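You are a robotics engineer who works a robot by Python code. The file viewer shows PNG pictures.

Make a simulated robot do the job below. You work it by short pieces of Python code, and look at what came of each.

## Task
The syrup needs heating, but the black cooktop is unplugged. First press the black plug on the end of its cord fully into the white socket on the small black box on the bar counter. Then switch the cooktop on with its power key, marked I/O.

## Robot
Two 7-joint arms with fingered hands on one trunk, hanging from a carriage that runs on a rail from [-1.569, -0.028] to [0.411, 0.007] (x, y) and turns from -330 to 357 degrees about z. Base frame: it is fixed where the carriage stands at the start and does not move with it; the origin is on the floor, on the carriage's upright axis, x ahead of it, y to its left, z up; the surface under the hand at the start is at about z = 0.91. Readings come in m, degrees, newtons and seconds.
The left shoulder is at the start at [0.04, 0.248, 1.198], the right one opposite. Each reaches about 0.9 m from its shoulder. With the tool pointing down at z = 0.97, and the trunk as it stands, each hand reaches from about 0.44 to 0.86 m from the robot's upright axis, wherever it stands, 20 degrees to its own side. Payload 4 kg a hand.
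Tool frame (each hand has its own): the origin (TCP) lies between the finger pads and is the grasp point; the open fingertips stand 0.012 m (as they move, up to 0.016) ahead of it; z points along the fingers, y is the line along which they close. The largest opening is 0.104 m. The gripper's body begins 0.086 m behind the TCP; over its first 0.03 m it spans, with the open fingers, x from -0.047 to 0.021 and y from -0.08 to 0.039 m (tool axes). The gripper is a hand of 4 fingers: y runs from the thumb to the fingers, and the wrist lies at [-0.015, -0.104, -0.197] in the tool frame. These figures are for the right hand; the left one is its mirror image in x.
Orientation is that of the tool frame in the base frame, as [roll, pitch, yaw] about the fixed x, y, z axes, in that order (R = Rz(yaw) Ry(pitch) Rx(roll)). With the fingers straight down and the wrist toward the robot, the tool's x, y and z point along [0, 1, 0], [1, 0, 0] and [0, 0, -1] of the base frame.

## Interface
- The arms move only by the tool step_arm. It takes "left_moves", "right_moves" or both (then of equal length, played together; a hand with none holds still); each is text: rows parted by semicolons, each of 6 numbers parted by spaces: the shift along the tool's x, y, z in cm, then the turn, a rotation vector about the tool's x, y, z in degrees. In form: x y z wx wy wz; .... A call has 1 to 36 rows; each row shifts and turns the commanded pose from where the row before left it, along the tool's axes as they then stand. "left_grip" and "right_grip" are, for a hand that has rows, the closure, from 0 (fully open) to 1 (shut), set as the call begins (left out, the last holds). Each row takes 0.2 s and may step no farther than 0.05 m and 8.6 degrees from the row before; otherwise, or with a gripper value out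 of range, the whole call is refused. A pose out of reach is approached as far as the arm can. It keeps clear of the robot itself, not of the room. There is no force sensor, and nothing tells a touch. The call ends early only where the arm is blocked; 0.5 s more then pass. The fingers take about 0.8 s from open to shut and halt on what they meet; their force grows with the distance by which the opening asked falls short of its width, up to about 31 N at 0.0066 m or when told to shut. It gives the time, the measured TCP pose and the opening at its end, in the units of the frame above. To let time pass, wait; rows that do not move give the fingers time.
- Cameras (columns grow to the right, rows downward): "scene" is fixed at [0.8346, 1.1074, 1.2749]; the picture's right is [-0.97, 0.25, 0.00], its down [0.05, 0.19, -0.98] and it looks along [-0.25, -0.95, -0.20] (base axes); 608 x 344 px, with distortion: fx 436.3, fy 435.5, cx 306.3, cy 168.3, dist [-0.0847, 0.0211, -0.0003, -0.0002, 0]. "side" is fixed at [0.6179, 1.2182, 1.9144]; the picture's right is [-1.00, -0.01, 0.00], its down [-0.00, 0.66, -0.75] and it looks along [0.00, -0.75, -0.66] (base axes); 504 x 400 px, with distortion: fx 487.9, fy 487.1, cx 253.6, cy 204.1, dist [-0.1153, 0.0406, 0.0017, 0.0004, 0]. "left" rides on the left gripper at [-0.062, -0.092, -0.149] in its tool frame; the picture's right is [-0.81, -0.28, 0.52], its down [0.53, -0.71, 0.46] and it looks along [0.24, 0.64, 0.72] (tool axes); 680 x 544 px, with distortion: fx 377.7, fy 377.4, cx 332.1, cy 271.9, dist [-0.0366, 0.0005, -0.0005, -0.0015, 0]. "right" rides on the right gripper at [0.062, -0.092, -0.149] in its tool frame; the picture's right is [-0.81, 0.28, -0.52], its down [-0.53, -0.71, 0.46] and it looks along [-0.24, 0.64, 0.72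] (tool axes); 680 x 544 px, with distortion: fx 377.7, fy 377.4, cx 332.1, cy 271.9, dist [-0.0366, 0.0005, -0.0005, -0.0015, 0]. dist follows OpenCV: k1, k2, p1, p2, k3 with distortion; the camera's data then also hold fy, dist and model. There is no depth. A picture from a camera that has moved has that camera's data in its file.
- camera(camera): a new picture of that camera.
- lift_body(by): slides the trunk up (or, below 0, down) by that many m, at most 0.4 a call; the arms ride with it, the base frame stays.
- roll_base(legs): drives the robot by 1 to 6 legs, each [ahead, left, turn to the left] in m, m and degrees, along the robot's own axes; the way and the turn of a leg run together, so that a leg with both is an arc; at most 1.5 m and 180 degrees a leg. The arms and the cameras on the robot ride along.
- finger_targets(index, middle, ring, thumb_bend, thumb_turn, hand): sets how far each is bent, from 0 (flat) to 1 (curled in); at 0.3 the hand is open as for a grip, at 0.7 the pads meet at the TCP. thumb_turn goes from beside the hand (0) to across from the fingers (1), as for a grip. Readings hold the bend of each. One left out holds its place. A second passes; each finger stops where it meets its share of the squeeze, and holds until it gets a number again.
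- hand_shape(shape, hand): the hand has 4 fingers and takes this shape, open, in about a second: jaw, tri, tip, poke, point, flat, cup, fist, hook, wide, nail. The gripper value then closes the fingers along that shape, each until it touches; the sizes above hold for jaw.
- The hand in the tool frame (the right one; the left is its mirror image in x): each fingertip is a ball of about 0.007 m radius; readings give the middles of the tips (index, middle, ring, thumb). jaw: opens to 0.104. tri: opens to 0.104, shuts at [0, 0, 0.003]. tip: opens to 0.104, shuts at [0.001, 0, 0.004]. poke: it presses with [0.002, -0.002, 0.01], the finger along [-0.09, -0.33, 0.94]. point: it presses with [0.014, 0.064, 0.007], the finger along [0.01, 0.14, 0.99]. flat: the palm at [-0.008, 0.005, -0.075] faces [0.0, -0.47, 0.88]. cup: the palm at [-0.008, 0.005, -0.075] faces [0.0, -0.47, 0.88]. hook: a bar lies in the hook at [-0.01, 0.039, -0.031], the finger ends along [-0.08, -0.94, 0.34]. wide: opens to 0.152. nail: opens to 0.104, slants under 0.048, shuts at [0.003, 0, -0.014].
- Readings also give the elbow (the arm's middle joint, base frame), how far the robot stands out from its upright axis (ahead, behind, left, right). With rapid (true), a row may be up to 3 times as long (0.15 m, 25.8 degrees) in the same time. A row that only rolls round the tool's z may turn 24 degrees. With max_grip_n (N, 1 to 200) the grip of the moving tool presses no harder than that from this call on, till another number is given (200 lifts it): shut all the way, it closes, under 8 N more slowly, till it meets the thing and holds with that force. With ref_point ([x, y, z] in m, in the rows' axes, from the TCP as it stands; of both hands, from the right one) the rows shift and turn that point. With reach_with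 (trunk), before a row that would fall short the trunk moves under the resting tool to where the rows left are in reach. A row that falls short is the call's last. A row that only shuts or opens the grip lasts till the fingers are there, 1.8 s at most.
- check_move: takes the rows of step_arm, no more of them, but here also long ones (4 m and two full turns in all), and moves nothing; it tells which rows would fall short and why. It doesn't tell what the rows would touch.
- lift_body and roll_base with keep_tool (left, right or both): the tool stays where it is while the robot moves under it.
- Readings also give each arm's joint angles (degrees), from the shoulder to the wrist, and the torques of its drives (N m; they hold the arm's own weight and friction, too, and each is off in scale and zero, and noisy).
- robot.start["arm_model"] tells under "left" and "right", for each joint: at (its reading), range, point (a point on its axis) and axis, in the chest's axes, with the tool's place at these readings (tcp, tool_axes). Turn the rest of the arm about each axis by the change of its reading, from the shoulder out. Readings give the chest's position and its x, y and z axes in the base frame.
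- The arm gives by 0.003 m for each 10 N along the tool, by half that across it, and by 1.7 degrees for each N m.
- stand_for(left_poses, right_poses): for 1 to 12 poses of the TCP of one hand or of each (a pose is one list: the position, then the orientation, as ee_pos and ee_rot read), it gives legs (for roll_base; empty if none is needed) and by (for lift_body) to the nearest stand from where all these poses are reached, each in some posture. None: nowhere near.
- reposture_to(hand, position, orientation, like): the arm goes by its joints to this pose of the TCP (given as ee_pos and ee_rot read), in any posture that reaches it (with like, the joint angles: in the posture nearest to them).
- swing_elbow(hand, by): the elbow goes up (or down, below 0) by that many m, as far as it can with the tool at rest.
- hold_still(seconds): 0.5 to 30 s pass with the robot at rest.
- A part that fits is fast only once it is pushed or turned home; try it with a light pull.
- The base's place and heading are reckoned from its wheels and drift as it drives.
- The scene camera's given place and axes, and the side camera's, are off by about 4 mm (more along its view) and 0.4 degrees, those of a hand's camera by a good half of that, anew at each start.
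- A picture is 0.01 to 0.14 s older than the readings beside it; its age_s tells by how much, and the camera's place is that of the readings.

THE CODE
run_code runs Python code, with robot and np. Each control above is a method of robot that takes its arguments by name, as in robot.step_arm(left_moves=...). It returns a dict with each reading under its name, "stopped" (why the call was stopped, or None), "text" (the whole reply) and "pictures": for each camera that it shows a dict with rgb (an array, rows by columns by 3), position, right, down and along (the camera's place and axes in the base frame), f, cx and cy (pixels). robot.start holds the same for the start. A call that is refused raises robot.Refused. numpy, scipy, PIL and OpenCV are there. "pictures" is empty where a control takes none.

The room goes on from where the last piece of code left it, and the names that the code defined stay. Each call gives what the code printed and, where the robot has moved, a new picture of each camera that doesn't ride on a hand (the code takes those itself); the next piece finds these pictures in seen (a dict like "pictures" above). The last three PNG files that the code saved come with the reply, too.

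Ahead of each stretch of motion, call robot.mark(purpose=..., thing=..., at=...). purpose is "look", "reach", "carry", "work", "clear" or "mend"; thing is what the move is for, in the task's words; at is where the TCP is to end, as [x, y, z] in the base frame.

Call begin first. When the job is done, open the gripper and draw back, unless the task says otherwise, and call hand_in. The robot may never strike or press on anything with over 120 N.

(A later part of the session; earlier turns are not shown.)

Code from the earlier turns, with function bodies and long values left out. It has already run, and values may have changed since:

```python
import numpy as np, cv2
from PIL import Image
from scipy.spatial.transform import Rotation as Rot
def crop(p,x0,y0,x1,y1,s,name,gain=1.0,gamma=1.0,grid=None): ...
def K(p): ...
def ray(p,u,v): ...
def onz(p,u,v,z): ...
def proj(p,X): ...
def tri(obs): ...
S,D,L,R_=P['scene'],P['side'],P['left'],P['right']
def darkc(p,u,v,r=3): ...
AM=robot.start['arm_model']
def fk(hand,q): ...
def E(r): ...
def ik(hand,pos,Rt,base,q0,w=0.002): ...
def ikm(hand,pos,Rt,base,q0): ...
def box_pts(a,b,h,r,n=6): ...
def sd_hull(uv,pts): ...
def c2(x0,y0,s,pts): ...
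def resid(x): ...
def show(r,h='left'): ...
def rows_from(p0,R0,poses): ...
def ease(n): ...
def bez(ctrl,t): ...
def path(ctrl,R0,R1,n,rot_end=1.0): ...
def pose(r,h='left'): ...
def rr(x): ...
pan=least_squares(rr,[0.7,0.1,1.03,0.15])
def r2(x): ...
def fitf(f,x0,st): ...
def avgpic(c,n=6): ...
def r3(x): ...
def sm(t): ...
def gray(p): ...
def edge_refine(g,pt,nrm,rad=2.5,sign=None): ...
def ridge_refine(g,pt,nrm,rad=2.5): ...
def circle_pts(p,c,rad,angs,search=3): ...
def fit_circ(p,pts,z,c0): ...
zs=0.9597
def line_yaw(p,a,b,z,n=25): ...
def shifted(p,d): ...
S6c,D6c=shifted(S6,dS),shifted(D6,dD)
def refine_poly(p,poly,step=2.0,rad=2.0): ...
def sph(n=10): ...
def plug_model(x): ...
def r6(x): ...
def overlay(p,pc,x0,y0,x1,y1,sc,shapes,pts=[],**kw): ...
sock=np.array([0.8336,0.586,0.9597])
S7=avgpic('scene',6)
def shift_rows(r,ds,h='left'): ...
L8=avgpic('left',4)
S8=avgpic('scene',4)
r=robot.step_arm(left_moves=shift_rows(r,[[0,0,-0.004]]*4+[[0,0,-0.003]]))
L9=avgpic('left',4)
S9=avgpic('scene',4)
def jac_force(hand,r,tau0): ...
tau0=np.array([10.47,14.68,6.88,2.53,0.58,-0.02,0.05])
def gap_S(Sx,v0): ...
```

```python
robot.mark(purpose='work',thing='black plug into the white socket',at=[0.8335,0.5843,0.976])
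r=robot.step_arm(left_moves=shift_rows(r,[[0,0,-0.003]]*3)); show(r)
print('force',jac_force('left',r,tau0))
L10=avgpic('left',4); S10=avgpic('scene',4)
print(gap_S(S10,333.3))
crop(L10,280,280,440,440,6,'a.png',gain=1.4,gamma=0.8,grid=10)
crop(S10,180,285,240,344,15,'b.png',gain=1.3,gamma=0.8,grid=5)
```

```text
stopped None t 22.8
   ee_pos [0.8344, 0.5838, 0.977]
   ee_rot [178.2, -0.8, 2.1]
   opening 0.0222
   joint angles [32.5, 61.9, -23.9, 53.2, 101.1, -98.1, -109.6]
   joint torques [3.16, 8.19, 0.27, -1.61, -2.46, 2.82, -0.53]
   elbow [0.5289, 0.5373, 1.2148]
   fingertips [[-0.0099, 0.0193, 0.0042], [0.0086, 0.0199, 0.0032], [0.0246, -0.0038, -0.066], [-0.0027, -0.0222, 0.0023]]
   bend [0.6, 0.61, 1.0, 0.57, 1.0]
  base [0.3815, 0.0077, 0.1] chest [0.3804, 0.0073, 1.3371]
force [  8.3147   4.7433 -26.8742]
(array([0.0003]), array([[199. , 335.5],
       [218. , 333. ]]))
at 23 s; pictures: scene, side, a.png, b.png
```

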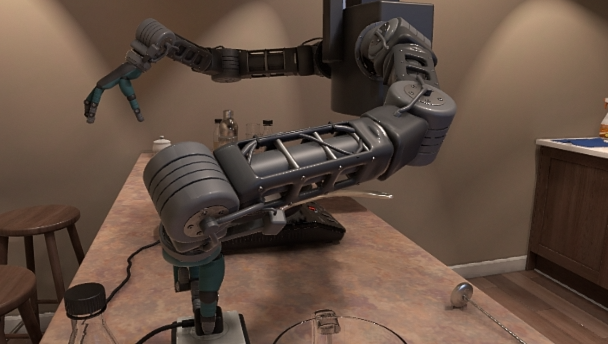

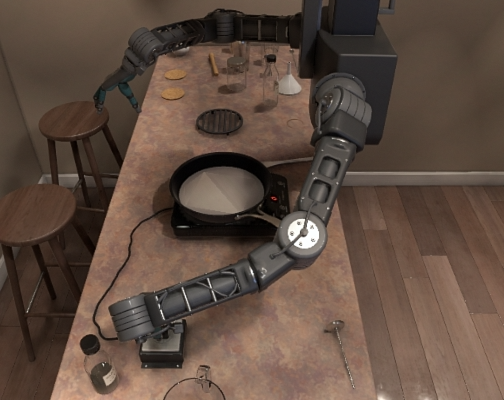

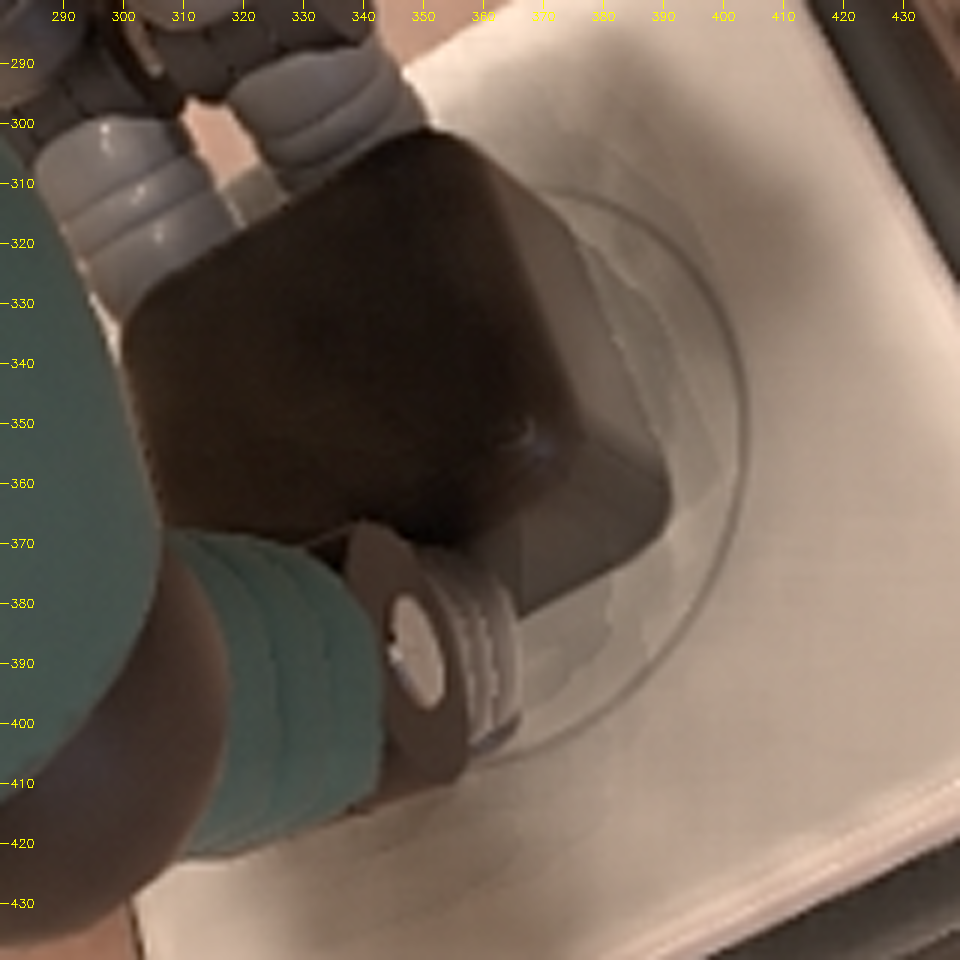

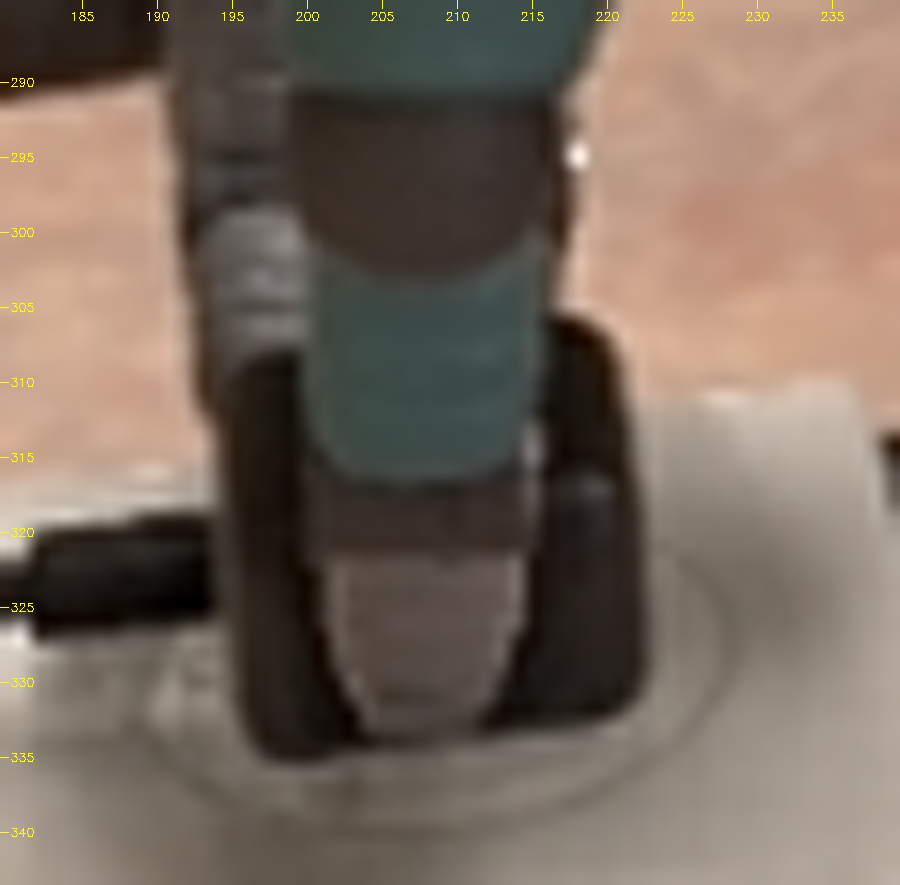

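```python
def gap_L(Lx,poly_list):
    pts=circle_pts(Lx,sock,0.0255,np.arange(100,235,3),5); f,e=fit_circ(Lx,pts,zs,sock)
    pts=circle_pts(Lx,np.r_[f[:2],zs],f[2],np.arange(100,235,3),2); f,e=fit_circ(Lx,pts,zs,sock)
    ee=sum([refine_poly(Lx,pl_) for pl_ in poly_list],[])
    def ff(x):
        B=box_pts(0.0355,0.0342,0.026,0.0052)@E([0,0,1.05]).T+[f[0],f[1],zs+0.013+x[0]]
        return sd_hull(proj(Lx,B),ee)
    s_=fitf(ff,[0.003],[2e-4]);return f,s_.x,np.abs(s_.fun).mean()
print(gap_L(L8,[[(378,332),(388,356),(390.3,364)],[(388,374),(384,377.8),(368,385.6)]]))
print(gap_L(L9,[[(378,327),(388,352),(391,361)],[(388.5,371.5),(384,375.3),(369,383)]]))
print(gap_L(L10,[[(378,325),(388,350),(391,360)],[(388.5,370),(384,373.8),(369,381.4)]]))
D10=avgpic('side',4)
crop(D10,245,160,315,240,10,'a.png',gamma=0.7,grid=10)
```

```text
(array([0.8331, 0.5855, 0.0254]), array([0.0146]), np.float64(0.8596709769270726))
(array([0.8334, 0.5864, 0.0256]), array([0.0047]), np.float64(0.46064141780494267))
(array([0.8323, 0.5857, 0.0254]), array([0.0002]), np.float64(0.2046817830024779))
at 23 s; pictures: a.png
```

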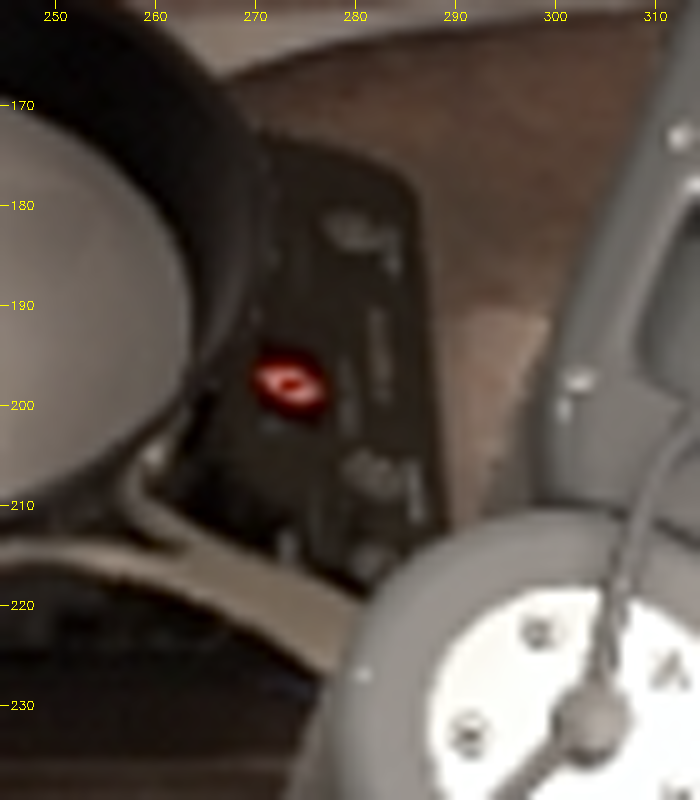

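```python
robot.mark(purpose='clear',thing='black plug',at=[0.82,0.575,1.14])
r=robot.step_arm(left_moves=shift_rows(r,[[0,0,0.005],[0,0,0.004]])); show(r)
print('force',jac_force('left',r,tau0))
r=robot.step_arm(left_moves='0 0 0 0 0 0',left_grip=0.4); show(r)
L11=avgpic('left',3)
crop(L11,260,260,440,440,5,'a.png',gain=1.4,gamma=0.8,grid=10)
if r['left_opening']>0.05:
    p0,R0=pose(r)
    r=robot.step_arm(left_moves=rows_from(p0,R0,path([p0,p0+[0,0,0.09],[0.82,0.575,1.14]],R0,E([180,0,10]),8))); show(r)
    L12=avgpic('left',4); S12=avgpic('scene',4)
    print(gap_S(S12,334.2))
    crop(S12,165,280,255,344,10,'b.png',gain=1.1,gamma=0.8,grid=5)
    crop(L12,0,0,680,544,1,'l.png')
```

```text
stopped None t 23.4
   ee_pos [0.8343, 0.5843, 0.9777]
   ee_rot [178.4, -0.6, 2.0]
   opening 0.022
   joint angles [32.5, 62.1, -23.8, 53.5, 101.0, -98.2, -109.3]
   joint torques [8.3, 11.39, 4.08, 1.09, -0.3, 0.94, -0.14]
   elbow [0.5322, 0.54, 1.2121]
   fingertips [[-0.0099, 0.0193, 0.0042], [0.0086, 0.0199, 0.0032], [0.0246, -0.0038, -0.066], [-0.0005, -0.0222, 0.0026]]
   bend [0.6, 0.61, 1.0, 0.57, 1.0]
  base [0.3781, 0.0107, 0.1] chest [0.3803, 0.0069, 1.3368]
force [  3.7924   0.5624 -10.1272]
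stopped None t 24.8
   ee_pos [0.8337, 0.5831, 0.9731]
   ee_rot [178.3, -0.5, 2.0]
   opening 0.0618
   joint angles [32.5, 61.7, -24.1, 52.9, 100.8, -97.9, -109.7]
   joint torques [10.7, 15.01, 6.53, 2.21, 0.63, -0.31, 0.07]
   elbow [0.531, 0.5328, 1.2143]
   fingertips [[-0.009, 0.0383, 0.0035], [0.0082, 0.0389, 0.0045], [0.0254, -0.007, -0.056], [0.0007, -0.0397, 0.0031]]
   bend [0.46, 0.46, 0.95, 0.46, 1.0]
  base [0.378, 0.0107, 0.1] chest [0.3815, 0.0066, 1.3362]
stopped None t 26.8
   ee_pos [0.8204, 0.5772, 1.141]
   ee_rot [180.0, -0.3, 10.2]
   opening 0.0618
   joint angles [30.8, 76.8, -16.2, 72.4, 112.0, -100.6, -86.6]
   joint torques [9.0, 15.76, 8.24, 0.99, 0.74, -0.13, 0.05]
   elbow [0.4863, 0.5699, 1.2803]
   fingertips [[-0.009, 0.0383, 0.0035], [0.0082, 0.0389, 0.0045], [0.0253, -0.0069, -0.0558], [0.0007, -0.0397, 0.0031]]
   bend [0.46, 0.46, 0.95, 0.46, 1.0]
  base [0.378, 0.0107, 0.1] chest [0.3802, 0.0074, 1.3358]
(array([0.0001]), array([[199. , 335.5],
       [218. , 333.3]]))
at 27 s; pictures: scene, side, a.png, b.png, l.png
```

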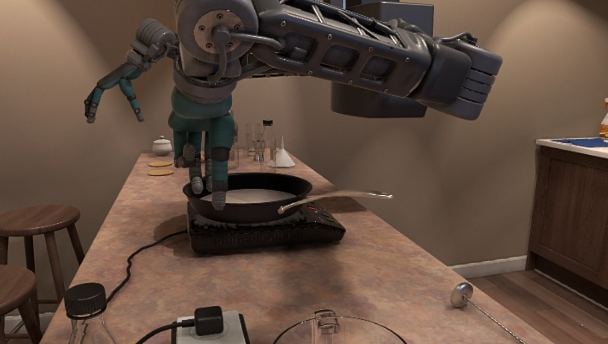

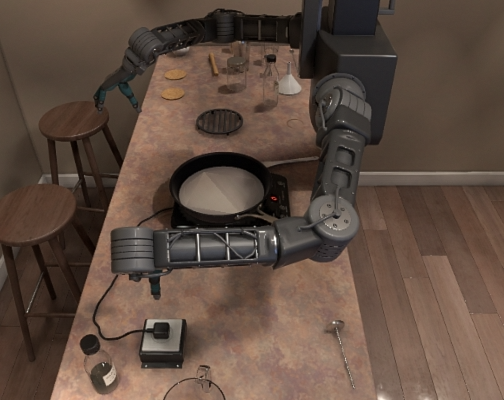

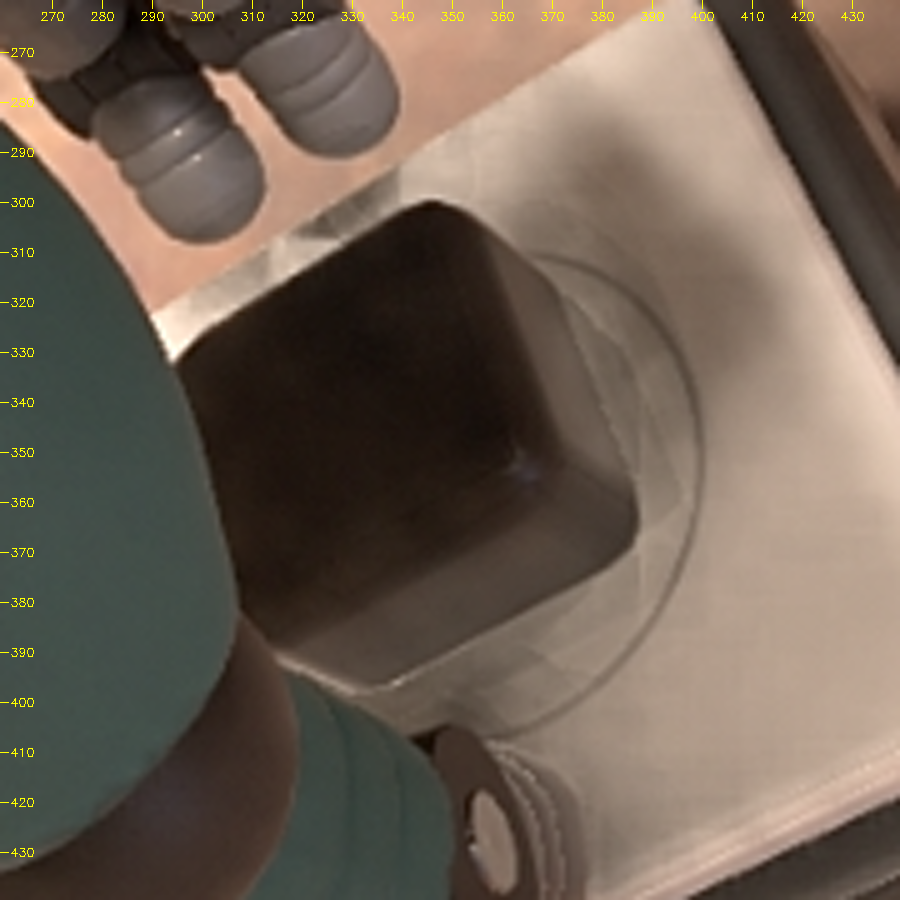

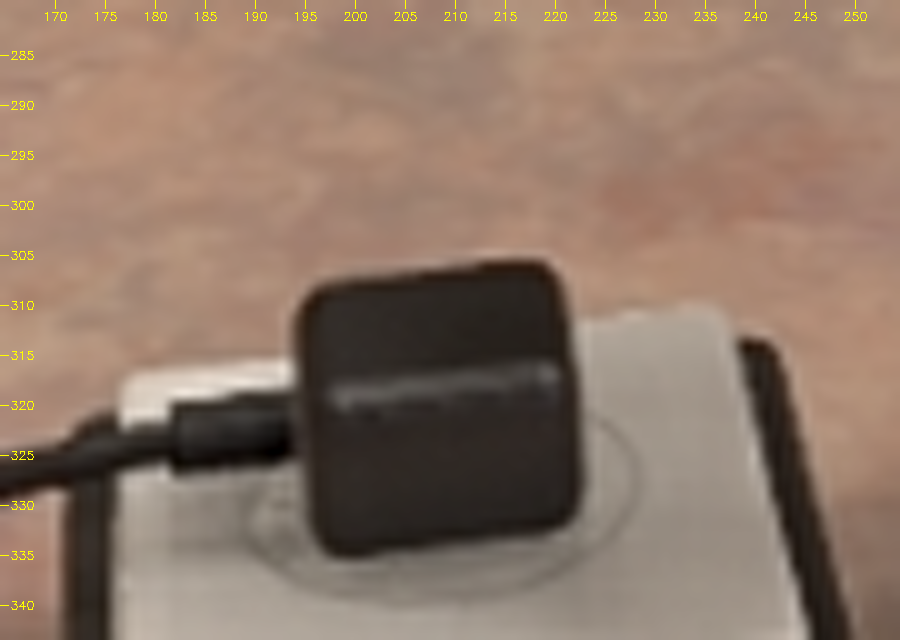

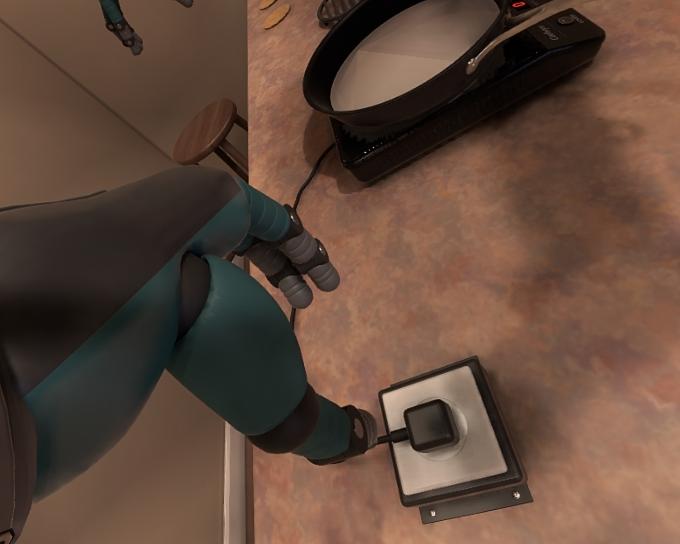

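```python
key=tri([(D,279.7,182.8),(R_,36.8,511.8)])[0]
print(key,tri([(D,274.7,186),(R_,70,471)]),tri([(D,283.9,184.8),(R_,25,531)]))
Rk=E([180,0,112])@E([-19,0,0]); ptip=np.array([0.002,-0.002,0.01])
print('finger dir',Rk@[-0.09,-0.33,0.94],Rot.from_matrix(Rk).as_euler('xyz',degrees=True))
pk=key-Rk@ptip
qr=np.array(r['right_joint angles'])
for bx in (0.0,0.05,0.1,0.15,0.2):
    q=qr;p0=np.array([bx+0.644,-0.045,1.177]);print(bx)
    for pp,RR in path([p0,[pk[0],pk[1],1.15],pk],E([180,0,90]),Rk,4):
        q,e,pts=ik('right',pp,RR,(bx,0,0,1.336),q)
        print('   ',q.round(0),round(e,4),pts[3].round(2))
print(robot.stand_for(right_poses=[list(pk)+list(Rot.from_matrix(Rk).as_euler('xyz',degrees=True)),list(pk+[0,0,0.08])+list(Rot.from_matrix(Rk).as_euler('xyz',degrees=True))])['text'])
```

```text
[0.542  0.0299 0.9522] (array([0.5649, 0.0275, 0.9381]), [0.00756930752127688, 0.007569307521276847]) (array([0.5288, 0.0297, 0.944 ]), [0.000147190469729668, 0.00014719046972963608])
finger dir [ 0.0282 -0.0857 -0.9962] [161.   0. 112.]
0.0
    [  82.   25.  -78.   96. -133.   81. -114.] 0.0 [ 0.34 -0.36  1.3 ]
    [  76.   27.  -83.  107. -145.   76. -109.] 0.0 [ 0.33 -0.37  1.27]
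    [  68.   29.  -90.  108. -162.   66. -104.] 0.0 [ 0.32 -0.38  1.22]
    [ 109.   -1. -147.  104. -164.   48.  -42.] 0.0023 [ 0.36 -0.23  1.42]
0.05
    [  82.   27.  -78.  100. -133.   83. -112.] 0.0 [ 0.39 -0.37  1.3 ]
    [  76.   29.  -83.  114. -146.   80. -105.] 0.0 [ 0.38 -0.38  1.27]
    [  70.   30.  -95.  117. -164.   71.  -97.] 0.0 [ 0.37 -0.39  1.23]
    [ 110.   -3. -147.  112. -164.   56.  -38.] 0.0026 [ 0.4  -0.22  1.42]
0.1
    [  81.   28.  -78.  104. -134.   84. -110.] 0.0 [ 0.44 -0.37  1.3 ]
    [  75.   30.  -84.  120. -147.   84. -101.] 0.0 [ 0.43 -0.38  1.26]
    [  79.   29. -106.  124. -164.   75.  -85.] 0.0 [ 0.43 -0.38  1.27]
    [ 111.   -6. -147.  119. -164.   64.  -33.] 0.0022 [ 0.45 -0.2   1.43]
0.15
    [  81.   29.  -78.  107. -134.   86. -109.] 0.0 [ 0.49 -0.38  1.3 ]
    [  75.   30.  -85.  127. -148.   89.  -97.] 0.0 [ 0.48 -0.39  1.26]
    [  86.   25. -114.  131. -164.   81.  -75.] 0.0 [ 0.49 -0.36  1.3 ]
    [ 111.  -10. -147.  126. -164.   72.  -28.] 0.0008 [ 0.49 -0.18  1.43]
0.2
    [  81.   29.  -78.  111. -134.   88. -107.] 0.0 [ 0.53 -0.38  1.3 ]
    [  75.   30.  -87.  132. -149.   93.  -93.] 0.0 [ 0.53 -0.38  1.26]
    [  88.   21. -119.  137. -164.   88.  -68.] 0.0 [ 0.55 -0.34  1.31]
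    [ 107.  -10. -144.  131. -164.   81.  -30.] 0.0 [ 0.55 -0.18  1.41]
legs: []
by: 0.1
at 27 s; pictures: scene, side
```

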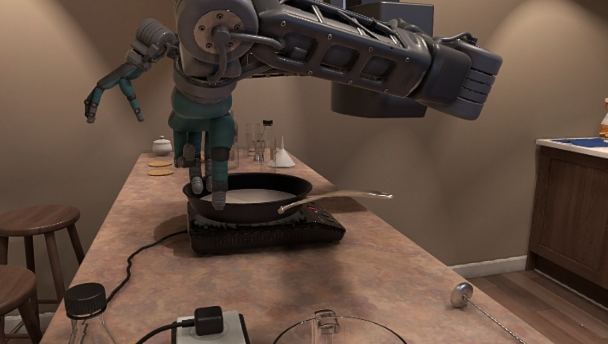

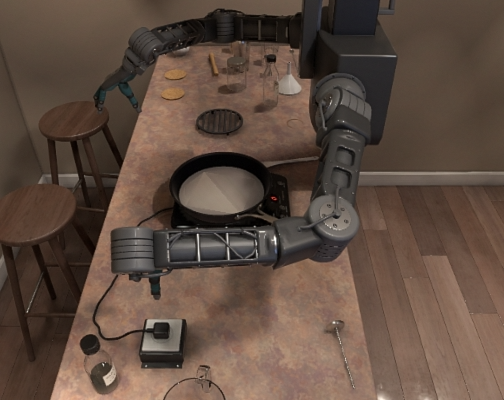

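```python
rgr=np.array(AM['right']['range'])
for bx in (0.0,0.08):
  for yaw in (60,75,90,105):
    for tilt in (0,-10,-19):
        Rk=E([180,0,yaw])@E([tilt,0,0]);pk=key-Rk@ptip
        q=qr;p0=np.array([bx+0.644,-0.045,1.177]);mm=99
        for pp,RR in path([p0,[pk[0],pk[1],1.15],pk],E([180,0,90]),Rk,6):
            q,e,pts=ik('right',pp,RR,(bx,0,0,1.336),q); mm=min(mm,np.minimum(q-rgr[:,0],rgr[:,1]-q).min())
        print(bx,yaw,tilt,q.round(0),round(mm),pts[3].round(2))
```

```text
0.0 60 0 [  67.    9.  -90.   84. -148.   95.  -73.] 16 [ 0.34 -0.27  1.21]
0.0 60 -10 [  67.    6.  -95.   86. -156.   99.  -68.] 8 [ 0.34 -0.25  1.2 ]
0.0 60 -19 [  66.    4.  -99.   85. -164.  103.  -65.] 0 [ 0.34 -0.24  1.2 ]
0.0 75 0 [  67.   13.  -91.   90. -149.   87.  -84.] 15 [ 0.34 -0.29  1.21]
0.0 75 -10 [  67.   13.  -96.   93. -160.   90.  -78.] 4 [ 0.34 -0.29  1.21]
0.0 75 -19 [  71.   10. -105.   94. -164.   92.  -69.] 0 [ 0.34 -0.28  1.22]
0.0 90 0 [  67.   18.  -91.   93. -149.   77.  -96.] 15 [ 0.33 -0.32  1.21]
0.0 90 -10 [  66.   19.  -95.   98. -162.   78.  -89.] 2 [ 0.33 -0.32  1.21]
0.0 90 -19 [  80.   15. -114.  100. -164.   78.  -69.] 0 [ 0.35 -0.3   1.27]
0.0 105 0 [  67.   22.  -91.   95. -147.   66. -111.] 17 [ 0.33 -0.34  1.21]
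0.0 105 -10 [  65.   25.  -93.  101. -161.   65. -102.] 3 [ 0.32 -0.36  1.2 ]
0.0 105 -19 [  97.   11. -134.  104. -164.   58.  -57.] 0 [ 0.36 -0.29  1.36]
0.08 60 0 [  64.   12.  -93.   99. -149.  104.  -64.] 9 [ 0.41 -0.28  1.2 ]
0.08 60 -10 [  64.    8.  -98.   99. -157.  109.  -61.] 5 [ 0.41 -0.27  1.19]
0.08 60 -19 [  64.    5. -102.   98. -164.  114.  -59.] 0 [ 0.41 -0.25  1.19]
0.08 75 0 [  66.   16.  -94.  104. -151.   95.  -75.] 13 [ 0.41 -0.31  1.2 ]
0.08 75 -10 [  65.   14.  -99.  106. -161.   99.  -70.] 3 [ 0.41 -0.3   1.2 ]
0.08 75 -19 [  71.   10. -109.  106. -164.  103.  -61.] 0 [ 0.42 -0.28  1.22]
0.08 90 0 [  66.   21.  -95.  108. -153.   85.  -88.] 11 [ 0.41 -0.34  1.21]
0.08 90 -10 [  67.   20. -101.  111. -164.   87.  -80.] 0 [ 0.41 -0.33  1.21]
0.08 90 -19 [  82.   13. -120.  112. -164.   88.  -61.] 0 [ 0.44 -0.3   1.27]
0.08 105 0 [  66.   25.  -94.  110. -152.   74. -101.] 12 [ 0.4  -0.36  1.21]
0.08 105 -10 [  71.   26. -105.  114. -164.   73.  -88.] 0 [ 0.41 -0.36  1.23]
0.08 105 -19 [ 101.    6. -138.  116. -164.   70.  -47.] 0 [ 0.44 -0.26  1.37]
at 27 s; pictures: none, as the robot has not moved
```

```python
ptip=np.array([0.014,0.064,0.007])
for bx in (-0.05,0.0,0.05,0.1):
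  for yaw in (90,105):
    for tilt in (0,5):
        Rk=E([180,0,yaw])@E([tilt,0,0]);pk=key-Rk@ptip
        q=qr;p0=np.array([bx+0.644,-0.045,1.177]);mm=99
        for pp,RR in path([p0,[pk[0],pk[1],1.15],pk],E([180,0,90]),Rk,6):
            q,e,pts=ik('right',pp,RR,(bx,0,0,1.336),q); mm=min(mm,np.minimum(q-rgr[:,0],rgr[:,1]-q).min())
        print(bx,yaw,tilt,q.round(0),round(mm),pts[3].round(2))
```

```text
-0.05 90 0 [  67.   21.  -92.   98. -150.   78.  -95.] 14 [ 0.28 -0.33  1.21]
-0.05 90 5 [  67.   20.  -90.   95. -144.   78.  -99.] 20 [ 0.28 -0.33  1.21]
-0.05 105 0 [  66.   27.  -90.  100. -148.   66. -111.] 16 [ 0.27 -0.37  1.21]
-0.05 105 5 [  67.   26.  -89.   97. -140.   68. -115.] 24 [ 0.27 -0.36  1.22]
0.0 90 0 [  66.   23.  -94.  107. -153.   83.  -89.] 11 [ 0.32 -0.34  1.21]
0.0 90 5 [  66.   22.  -92.  105. -146.   83.  -93.] 18 [ 0.33 -0.34  1.21]
0.0 105 0 [  65.   30.  -93.  109. -151.   71. -105.] 13 [ 0.31 -0.38  1.21]
0.0 105 5 [  66.   28.  -91.  107. -144.   72. -109.] 20 [ 0.31 -0.38  1.22]
0.05 90 0 [  65.   23.  -97.  115. -155.   88.  -84.] 9 [ 0.37 -0.35  1.2 ]
0.05 90 5 [  66.   23.  -94.  113. -148.   88.  -87.] 16 [ 0.37 -0.35  1.21]
0.05 105 0 [  64.   31.  -95.  118. -155.   76.  -99.] 9 [ 0.35 -0.39  1.21]
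0.05 105 5 [  66.   30.  -93.  115. -147.   77. -103.] 17 [ 0.36 -0.38  1.21]
0.1 90 0 [  64.   23. -100.  121. -157.   94.  -78.] 7 [ 0.42 -0.35  1.2 ]
0.1 90 5 [  65.   23.  -97.  120. -150.   92.  -81.] 14 [ 0.42 -0.35  1.2 ]
0.1 105 0 [  64.   31.  -99.  125. -158.   81.  -94.] 6 [ 0.4  -0.39  1.2 ]
0.1 105 5 [  65.   31.  -96.  123. -150.   81.  -97.] 14 [ 0.41 -0.39  1.21]
at 27 s; pictures: none, as the robot has not moved
```

```python
robot.mark(purpose='reach',thing='power key I/O',at=[0.645,-0.046,1.177])
r=robot.roll_base(legs=[[-0.378,-0.007,0]]); show(r,'right')
if r['stopped'] is None:
    r=robot.hand_shape(shape='point',hand='right'); show(r,'right')
R1p=avgpic('right',4)
crop(R1p,0,0,680,544,1,'r.png')
print(proj(R1p,key))
crop(R1p,0,420,160,544,6,'a.png',gamma=0.7,grid=10)
```

```text
stopped None t 29.5
   ee_pos [0.6458, -0.045, 1.1773]
   ee_rot [180.0, -0.1, 90.2]
   opening 0.1036
   joint angles [84.3, 23.6, -76.5, 86.1, -128.2, 82.2, -119.6]
   joint torques [20.57, -0.9, 8.59, -0.56, -0.65, -0.19, 0.07]
   elbow [0.3523, -0.3483, 1.3141]
   fingertips [[0.006, 0.0581, 0.0039], [-0.0114, 0.0587, 0.004], [-0.0274, 0.0587, 0.0001], [0.0, -0.0589, 0.0018]]
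   bend [0.3, 0.3, 0.3, 0.3, 0.97]
  base [0.0017, -0.002, 0.4] chest [-0.0001, -0.0009, 1.3362]
stopped None t 31.1
   ee_pos [0.6453, -0.0452, 1.1773]
   ee_rot [180.0, -0.1, 90.2]
   opening 0.0
   joint angles [84.3, 23.6, -76.5, 86.1, -128.2, 82.2, -119.6]
   joint torques [20.22, 0.03, 8.23, -0.44, -0.7, -0.23, 0.04]
   elbow [0.349, -0.3477, 1.3122]
   fingertips [[0.0135, 0.0644, -0.0009], [-0.01, -0.0069, -0.055], [-0.0247, -0.0105, -0.0569], [0.0188, 0.0332, -0.0271]]
   bend [0.28, 0.98, 0.96, 0.99, 0.59]
  base [0.0013, -0.002, 0.4] chest [-0.0005, -0.0011, 1.3362]
[ 40.1848 509.9391]
at 31 s; pictures: scene, side, r.png, a.png
```

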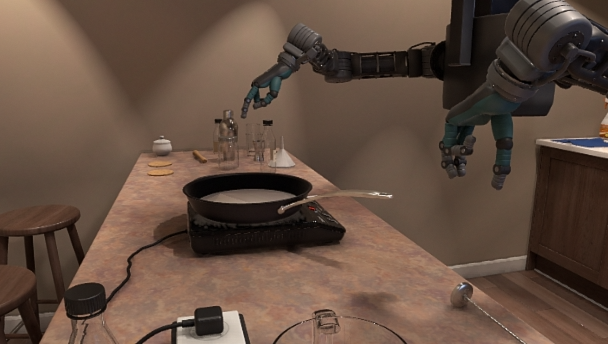

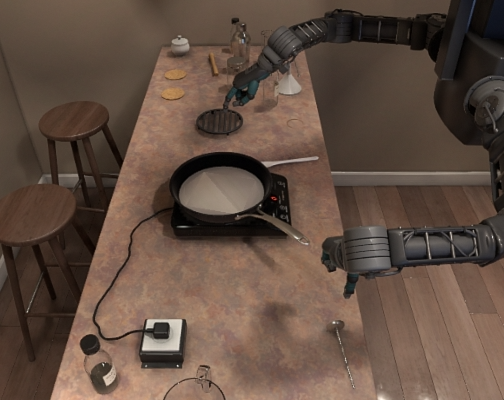

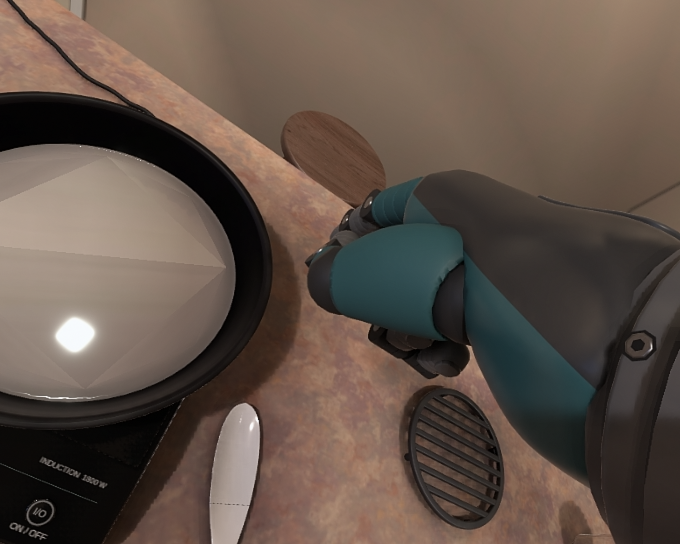

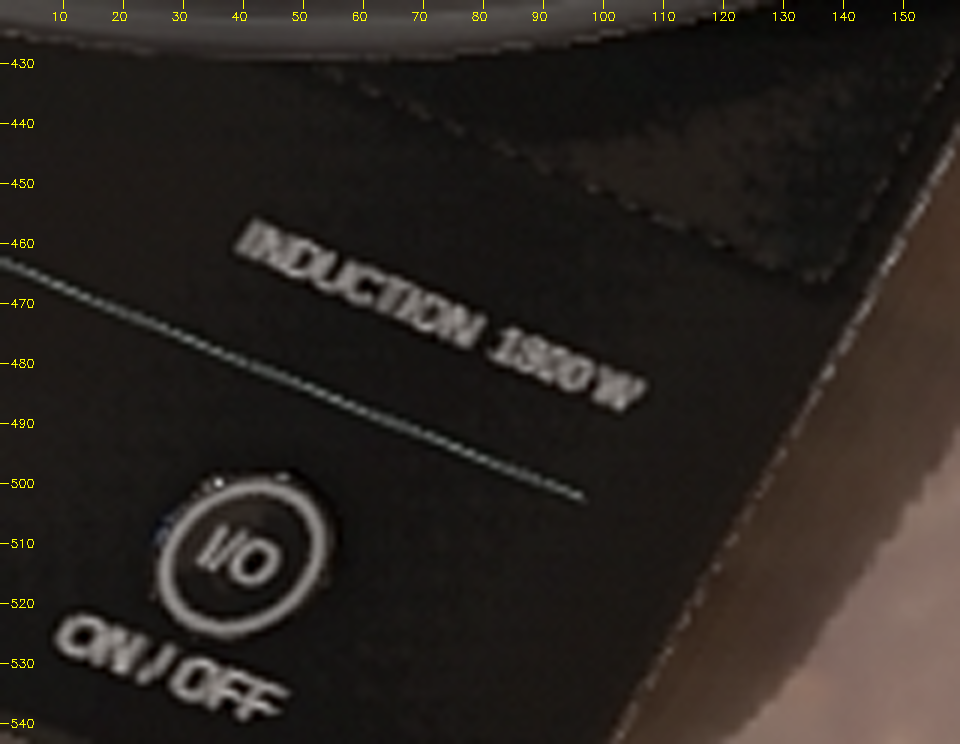

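```python
key=tri([(D,279.7,182.8),(R1p,39.9,512.3)])[0];print(key)
itip=np.array([0.0135,0.0644,-0.0009])
nk=np.array([-np.sin(np.radians(15)),0,np.cos(np.radians(15))])
Rk=E([180,0,100])@E([3,0,0])
p0,R0=pose(r,'right')
ph=key+nk*(0.007+0.025)-Rk@itip
poses=path([p0,[ph[0]-0.02,ph[1],1.15],ph],R0,Rk,11,0.85)
for pp,RR in poses:
    t=pp+RR@itip; print(t, 'rim dist %.3f'%np.hypot(np.linalg.norm(t[:2]-pan.x[:2])-pan.x[3],max(0,t[2]-1.03)))
rows=rows_from(p0,R0,poses)
c=robot.check_move(right_moves=rows)['text'];print(c)
if c.startswith('every row'):
    robot.mark(purpose='reach',thing='power key I/O',at=ph.tolist())
    r=robot.step_arm(right_moves=rows); show(r,'right')
    R2p=avgpic('right',4); D13=avgpic('side',4); S13=avgpic('scene',4)
    crop(R2p,0,0,680,544,1,'r.png',gamma=0.7)
    print(proj(R2p,key))
    crop(D13,245,140,325,230,10,'a.png',gamma=0.7,grid=10)
    crop(S13,280,160,370,240,10,'b.png',gamma=0.7,grid=10)
```

```text
[0.5414 0.0292 0.9516]
[ 0.6918 -0.0263  1.1752] rim dist 0.145
[ 0.6659 -0.0186  1.1692] rim dist 0.139
[ 0.636  -0.0096  1.1594] rim dist 0.129
[ 0.6062 -0.0003  1.145 ] rim dist 0.116
[0.5795 0.0084 1.1258] rim dist 0.100
[0.5581 0.0159 1.1022] rim dist 0.083
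[0.5432 0.0218 1.0753] rim dist 0.069
[0.5346 0.0261 1.0471] rim dist 0.060
[0.5314 0.0284 1.0202] rim dist 0.060
[0.5317 0.0291 0.9977] rim dist 0.059
[0.5331 0.0292 0.9825] rim dist 0.058
every row is in reach
right fingertips at the last pose, as now bent (base frame): [[0.534, 0.029, 0.983], [0.471, -0.006, 1.04], [0.47, -0.021, 1.043], [0.504, 0.028, 1.01]]
stopped None t 33.8
   ee_pos [0.4726, 0.0053, 0.984]
   ee_rot [-177.1, 0.2, 99.7]
   opening 0.0
   joint angles [68.0, 27.6, -91.6, 110.9, -146.0, 78.3, -100.6]
   joint torques [16.3, -0.36, 7.68, 1.08, -0.74, 0.01, 0.13]
   elbow [0.321, -0.3696, 1.2239]
   fingertips [[0.0139, 0.0624, -0.0006], [-0.0096, -0.0065, -0.0567], [-0.0247, -0.0094, -0.0624], [0.0175, 0.0307, -0.0269]]
   bend [0.28, 1.0, 1.0, 0.98, 0.87]
  base [0.0013, -0.002, 0.4] chest [-0.0005, -0.0011, 1.3364]
[321.359  255.3533]
at 34 s; pictures: scene, side, r.png, a.png, b.png
```

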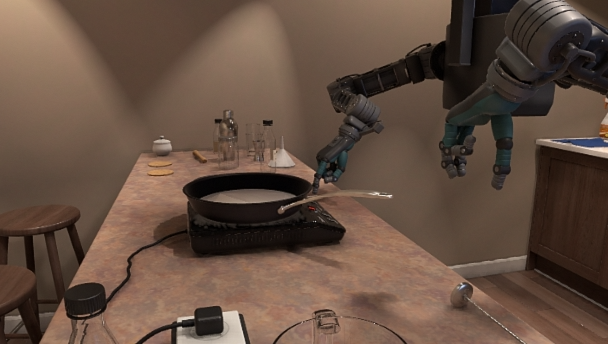

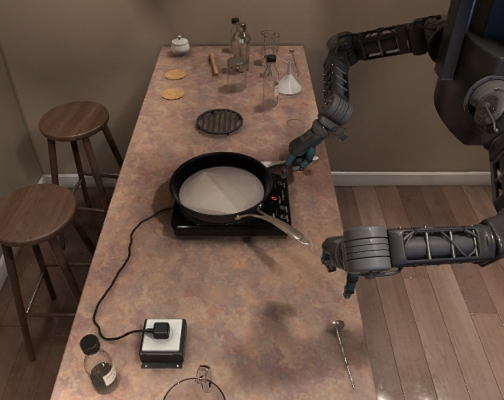

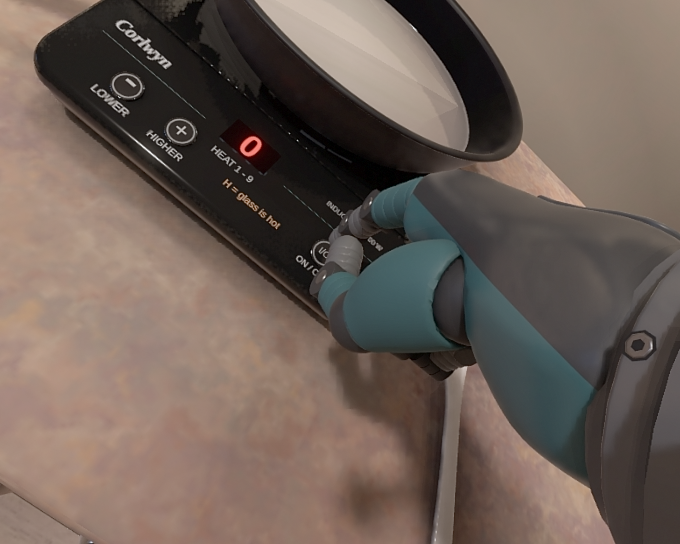

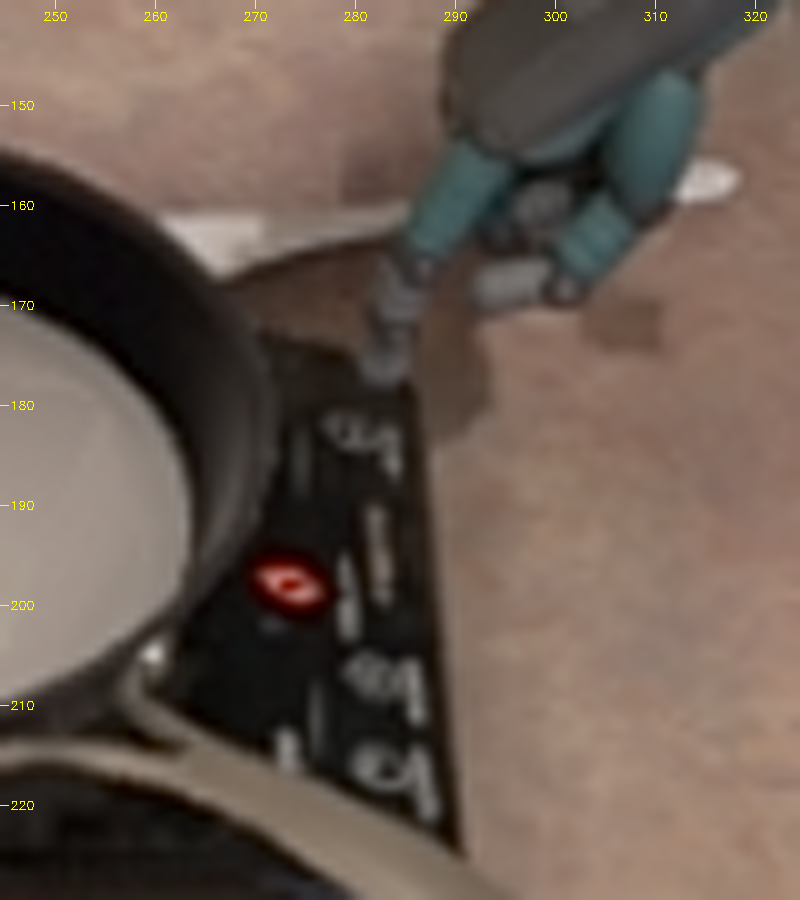

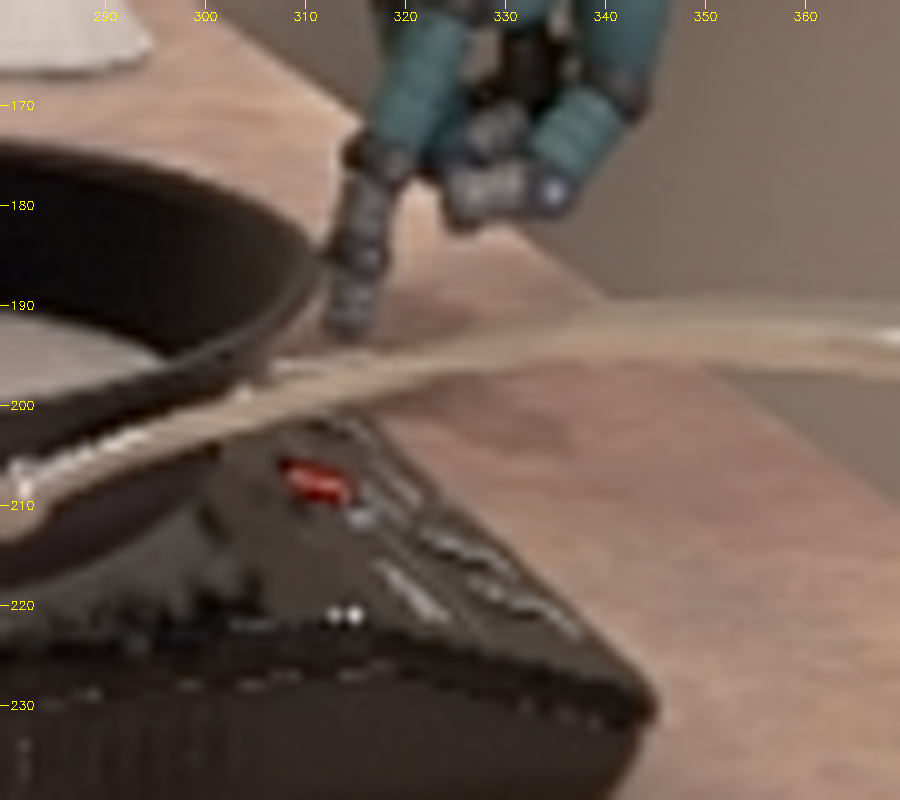

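```python
crop(R2p,290,215,370,285,11,'a.png',gamma=0.7,grid=10)
p0,R0=pose(r,'right'); it=p0+R0@np.array(r['right_fingertips'][0]);print('tip reading',it,proj(D13,it),proj(S13,it),proj(R2p,it))
print('tip seen',tri([(D13,282.8,175.7),(S13,314.3,190.8)]))
print('key',tri([(R2p,324.5,253),(R1p,39.9,512.3)]),tri([(R2p,324.5,253),(D,279.7,182.8)]),tri([(S13,312,201.3),(D,279.7,182.8)]))
print('minus',tri([(R2p,128,86),(D,282.5,216.3)]),'plus',tri([(R2p,180.5,131),(D,281.7,207)]),'disp',tri([(R2p,251,146),(D13,273.5,198)]))
```

```text
tip reading [0.5317 0.0295 0.9814] [283.4134 175.4076] [314.4953 192.3137] [338.2091 241.9131]
tip seen (array([0.5345, 0.039 , 0.9879]), [0.0003251196864972283, 0.00032511968649704494])
key (array([0.5408, 0.029 , 0.9561]), [2.2583388324952984e-05, 2.2583388324929982e-05]) (array([0.5428, 0.0292, 0.9526]), [0.0009922168240325984, 0.0009922168240324642]) (array([0.5423, 0.0411, 0.9608]), [0.0007112657757559291, 0.0007112657757559842])
minus (array([0.5399, 0.185 , 0.9534]), [0.00045235954184392503, 0.00045235954184407373]) plus (array([0.5405, 0.145 , 0.9535]), [0.00020024734213602483, 0.00020024734213609855]) disp (array([0.5646, 0.1105, 0.9596]), [0.0010172780182478125, 0.0010172780182477763])
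at 34 s; pictures: a.png
```

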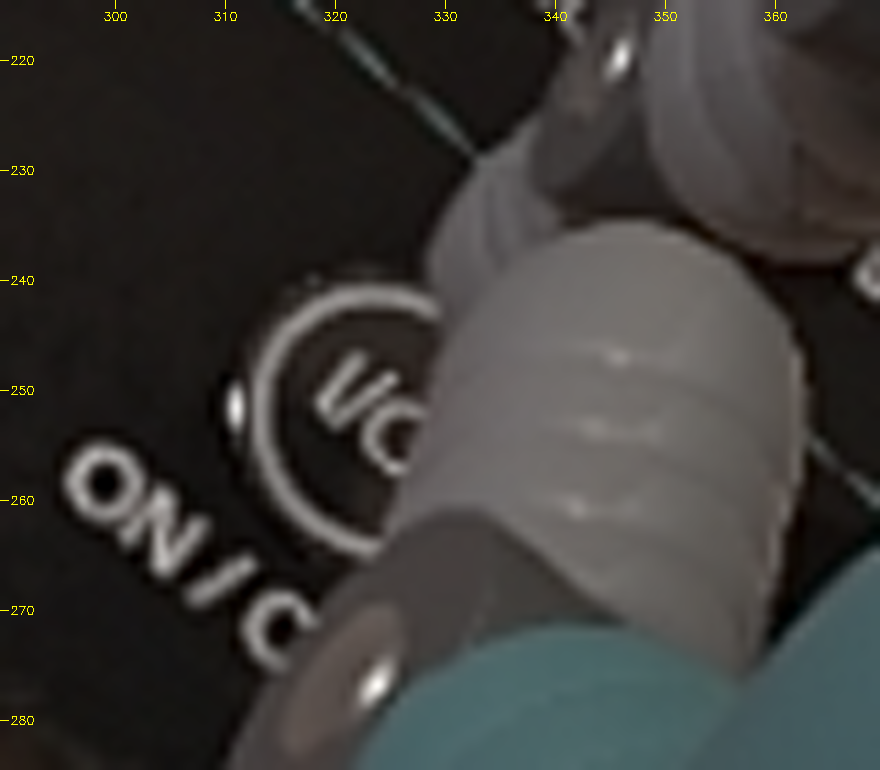

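```python
key=np.array([0.5415,0.029,0.954]); tauR=np.array(r['right_joint torques'])
contact=key+0.007*nk; d=contact+nk*0.004-it
robot.mark(purpose='work',thing='power key I/O',at=(p0+d-nk*0.009).tolist())
r=robot.step_arm(right_moves=shift_rows(r,[d*0.35,d*0.4,d*0.25,-nk*0.003,-nk*0.003,-nk*0.003],'right')); show(r,'right')
print('force',jac_force('right',r,tauR))
p1,R1=pose(r,'right');print('tip',p1+R1@np.array(r['right_fingertips'][0]))
R3p=avgpic('right',2)
crop(R3p,60,0,460,320,2,'r.png',gamma=0.7)
```

```text
stopped None t 35.5
   ee_pos [0.481, 0.0059, 0.9634]
   ee_rot [-177.8, -0.1, 100.1]
   opening 0.0
   joint angles [66.6, 27.2, -93.0, 108.0, -148.4, 75.0, -100.7]
   joint torques [13.41, 0.35, 5.42, -0.44, -0.27, 0.06, 0.08]
   elbow [0.3214, -0.3677, 1.214]
   fingertips [[0.0132, 0.0625, 0.0001], [-0.0096, -0.0065, -0.0567], [-0.0247, -0.0094, -0.0624], [0.0175, 0.0307, -0.0269]]
   bend [0.29, 1.0, 1.0, 0.98, 0.87]
  base [0.0012, -0.002, 0.4] chest [-0.0005, -0.0012, 1.3365]
force [ 1.6515  0.8634 -7.5278]
tip [0.5402 0.0299 0.9609]
at 36 s; pictures: scene, side, r.png
```

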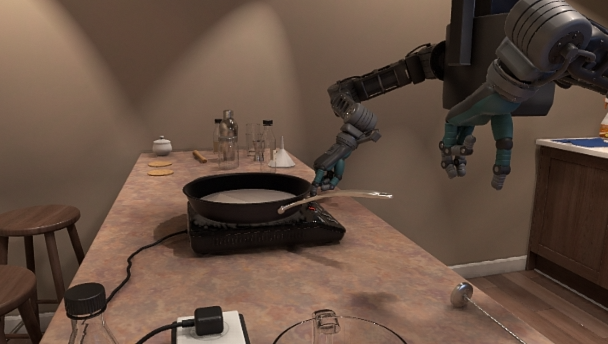

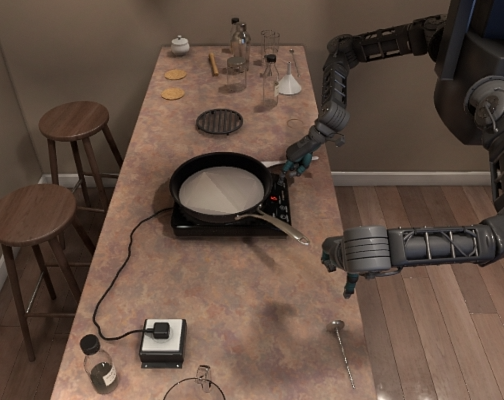

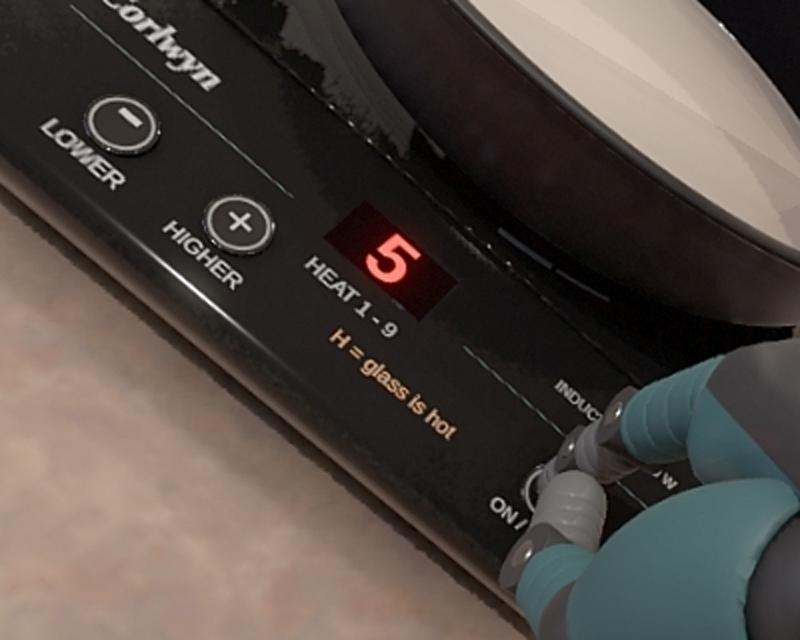

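```python
p0,R0=pose(r,'right'); pe=np.array([0.44,-0.01,1.13])
robot.mark(purpose='clear',thing='power key I/O',at=pe.tolist())
rows=rows_from(p0,R0,path([p0,p0+nk*0.08,pe],R0,E([180,0,95]),8))
r=robot.step_arm(right_moves=rows,left_moves='; '.join(['0 0 0 0 0 0']*8),left_grip=0.0); show(r,'right')
r=robot.hand_shape(shape='jaw',hand='right'); print(r['right_opening'],r['left_opening'])
R4p=avgpic('right',2); S14=avgpic('scene',4); D14=avgpic('side',2)
crop(R4p,0,0,680,544,1,'r.png',gamma=0.8)
print('gap',gap_S(S14,334.2))
Image.fromarray(np.hstack([crop(D,0,0,504,400,1,None),crop(D14,0,0,504,400,1,None)])).save('a.png')
crop(S14,165,280,255,344,10,'b.png',gain=1.1,gamma=0.8)
```

```text
stopped None t 37.6
   ee_pos [0.4413, -0.0102, 1.1254]
   ee_rot [-179.2, 0.1, 95.0]
   opening 0.0
   joint angles [77.9, 30.0, -81.0, 124.5, -133.4, 95.8, -96.2]
   joint torques [15.89, -0.8, 8.07, -0.63, -0.71, 0.2, 0.09]
   elbow [0.3319, -0.3848, 1.2761]
   fingertips [[0.0132, 0.0625, 0.0001], [-0.0096, -0.0065, -0.0567], [-0.0247, -0.0094, -0.0624], [0.0175, 0.0307, -0.0269]]
   bend [0.28, 1.0, 1.0, 0.98, 0.87]
  base [0.0013, -0.002, 0.4] chest [-0.0006, -0.0011, 1.3357]
0.0936 0.0992
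gap (array([-0.0004]), array([[199. , 335.5],
       [218. , 334. ]]))
at 41 s; pictures: scene, side, r.png, a.png, b.png
```

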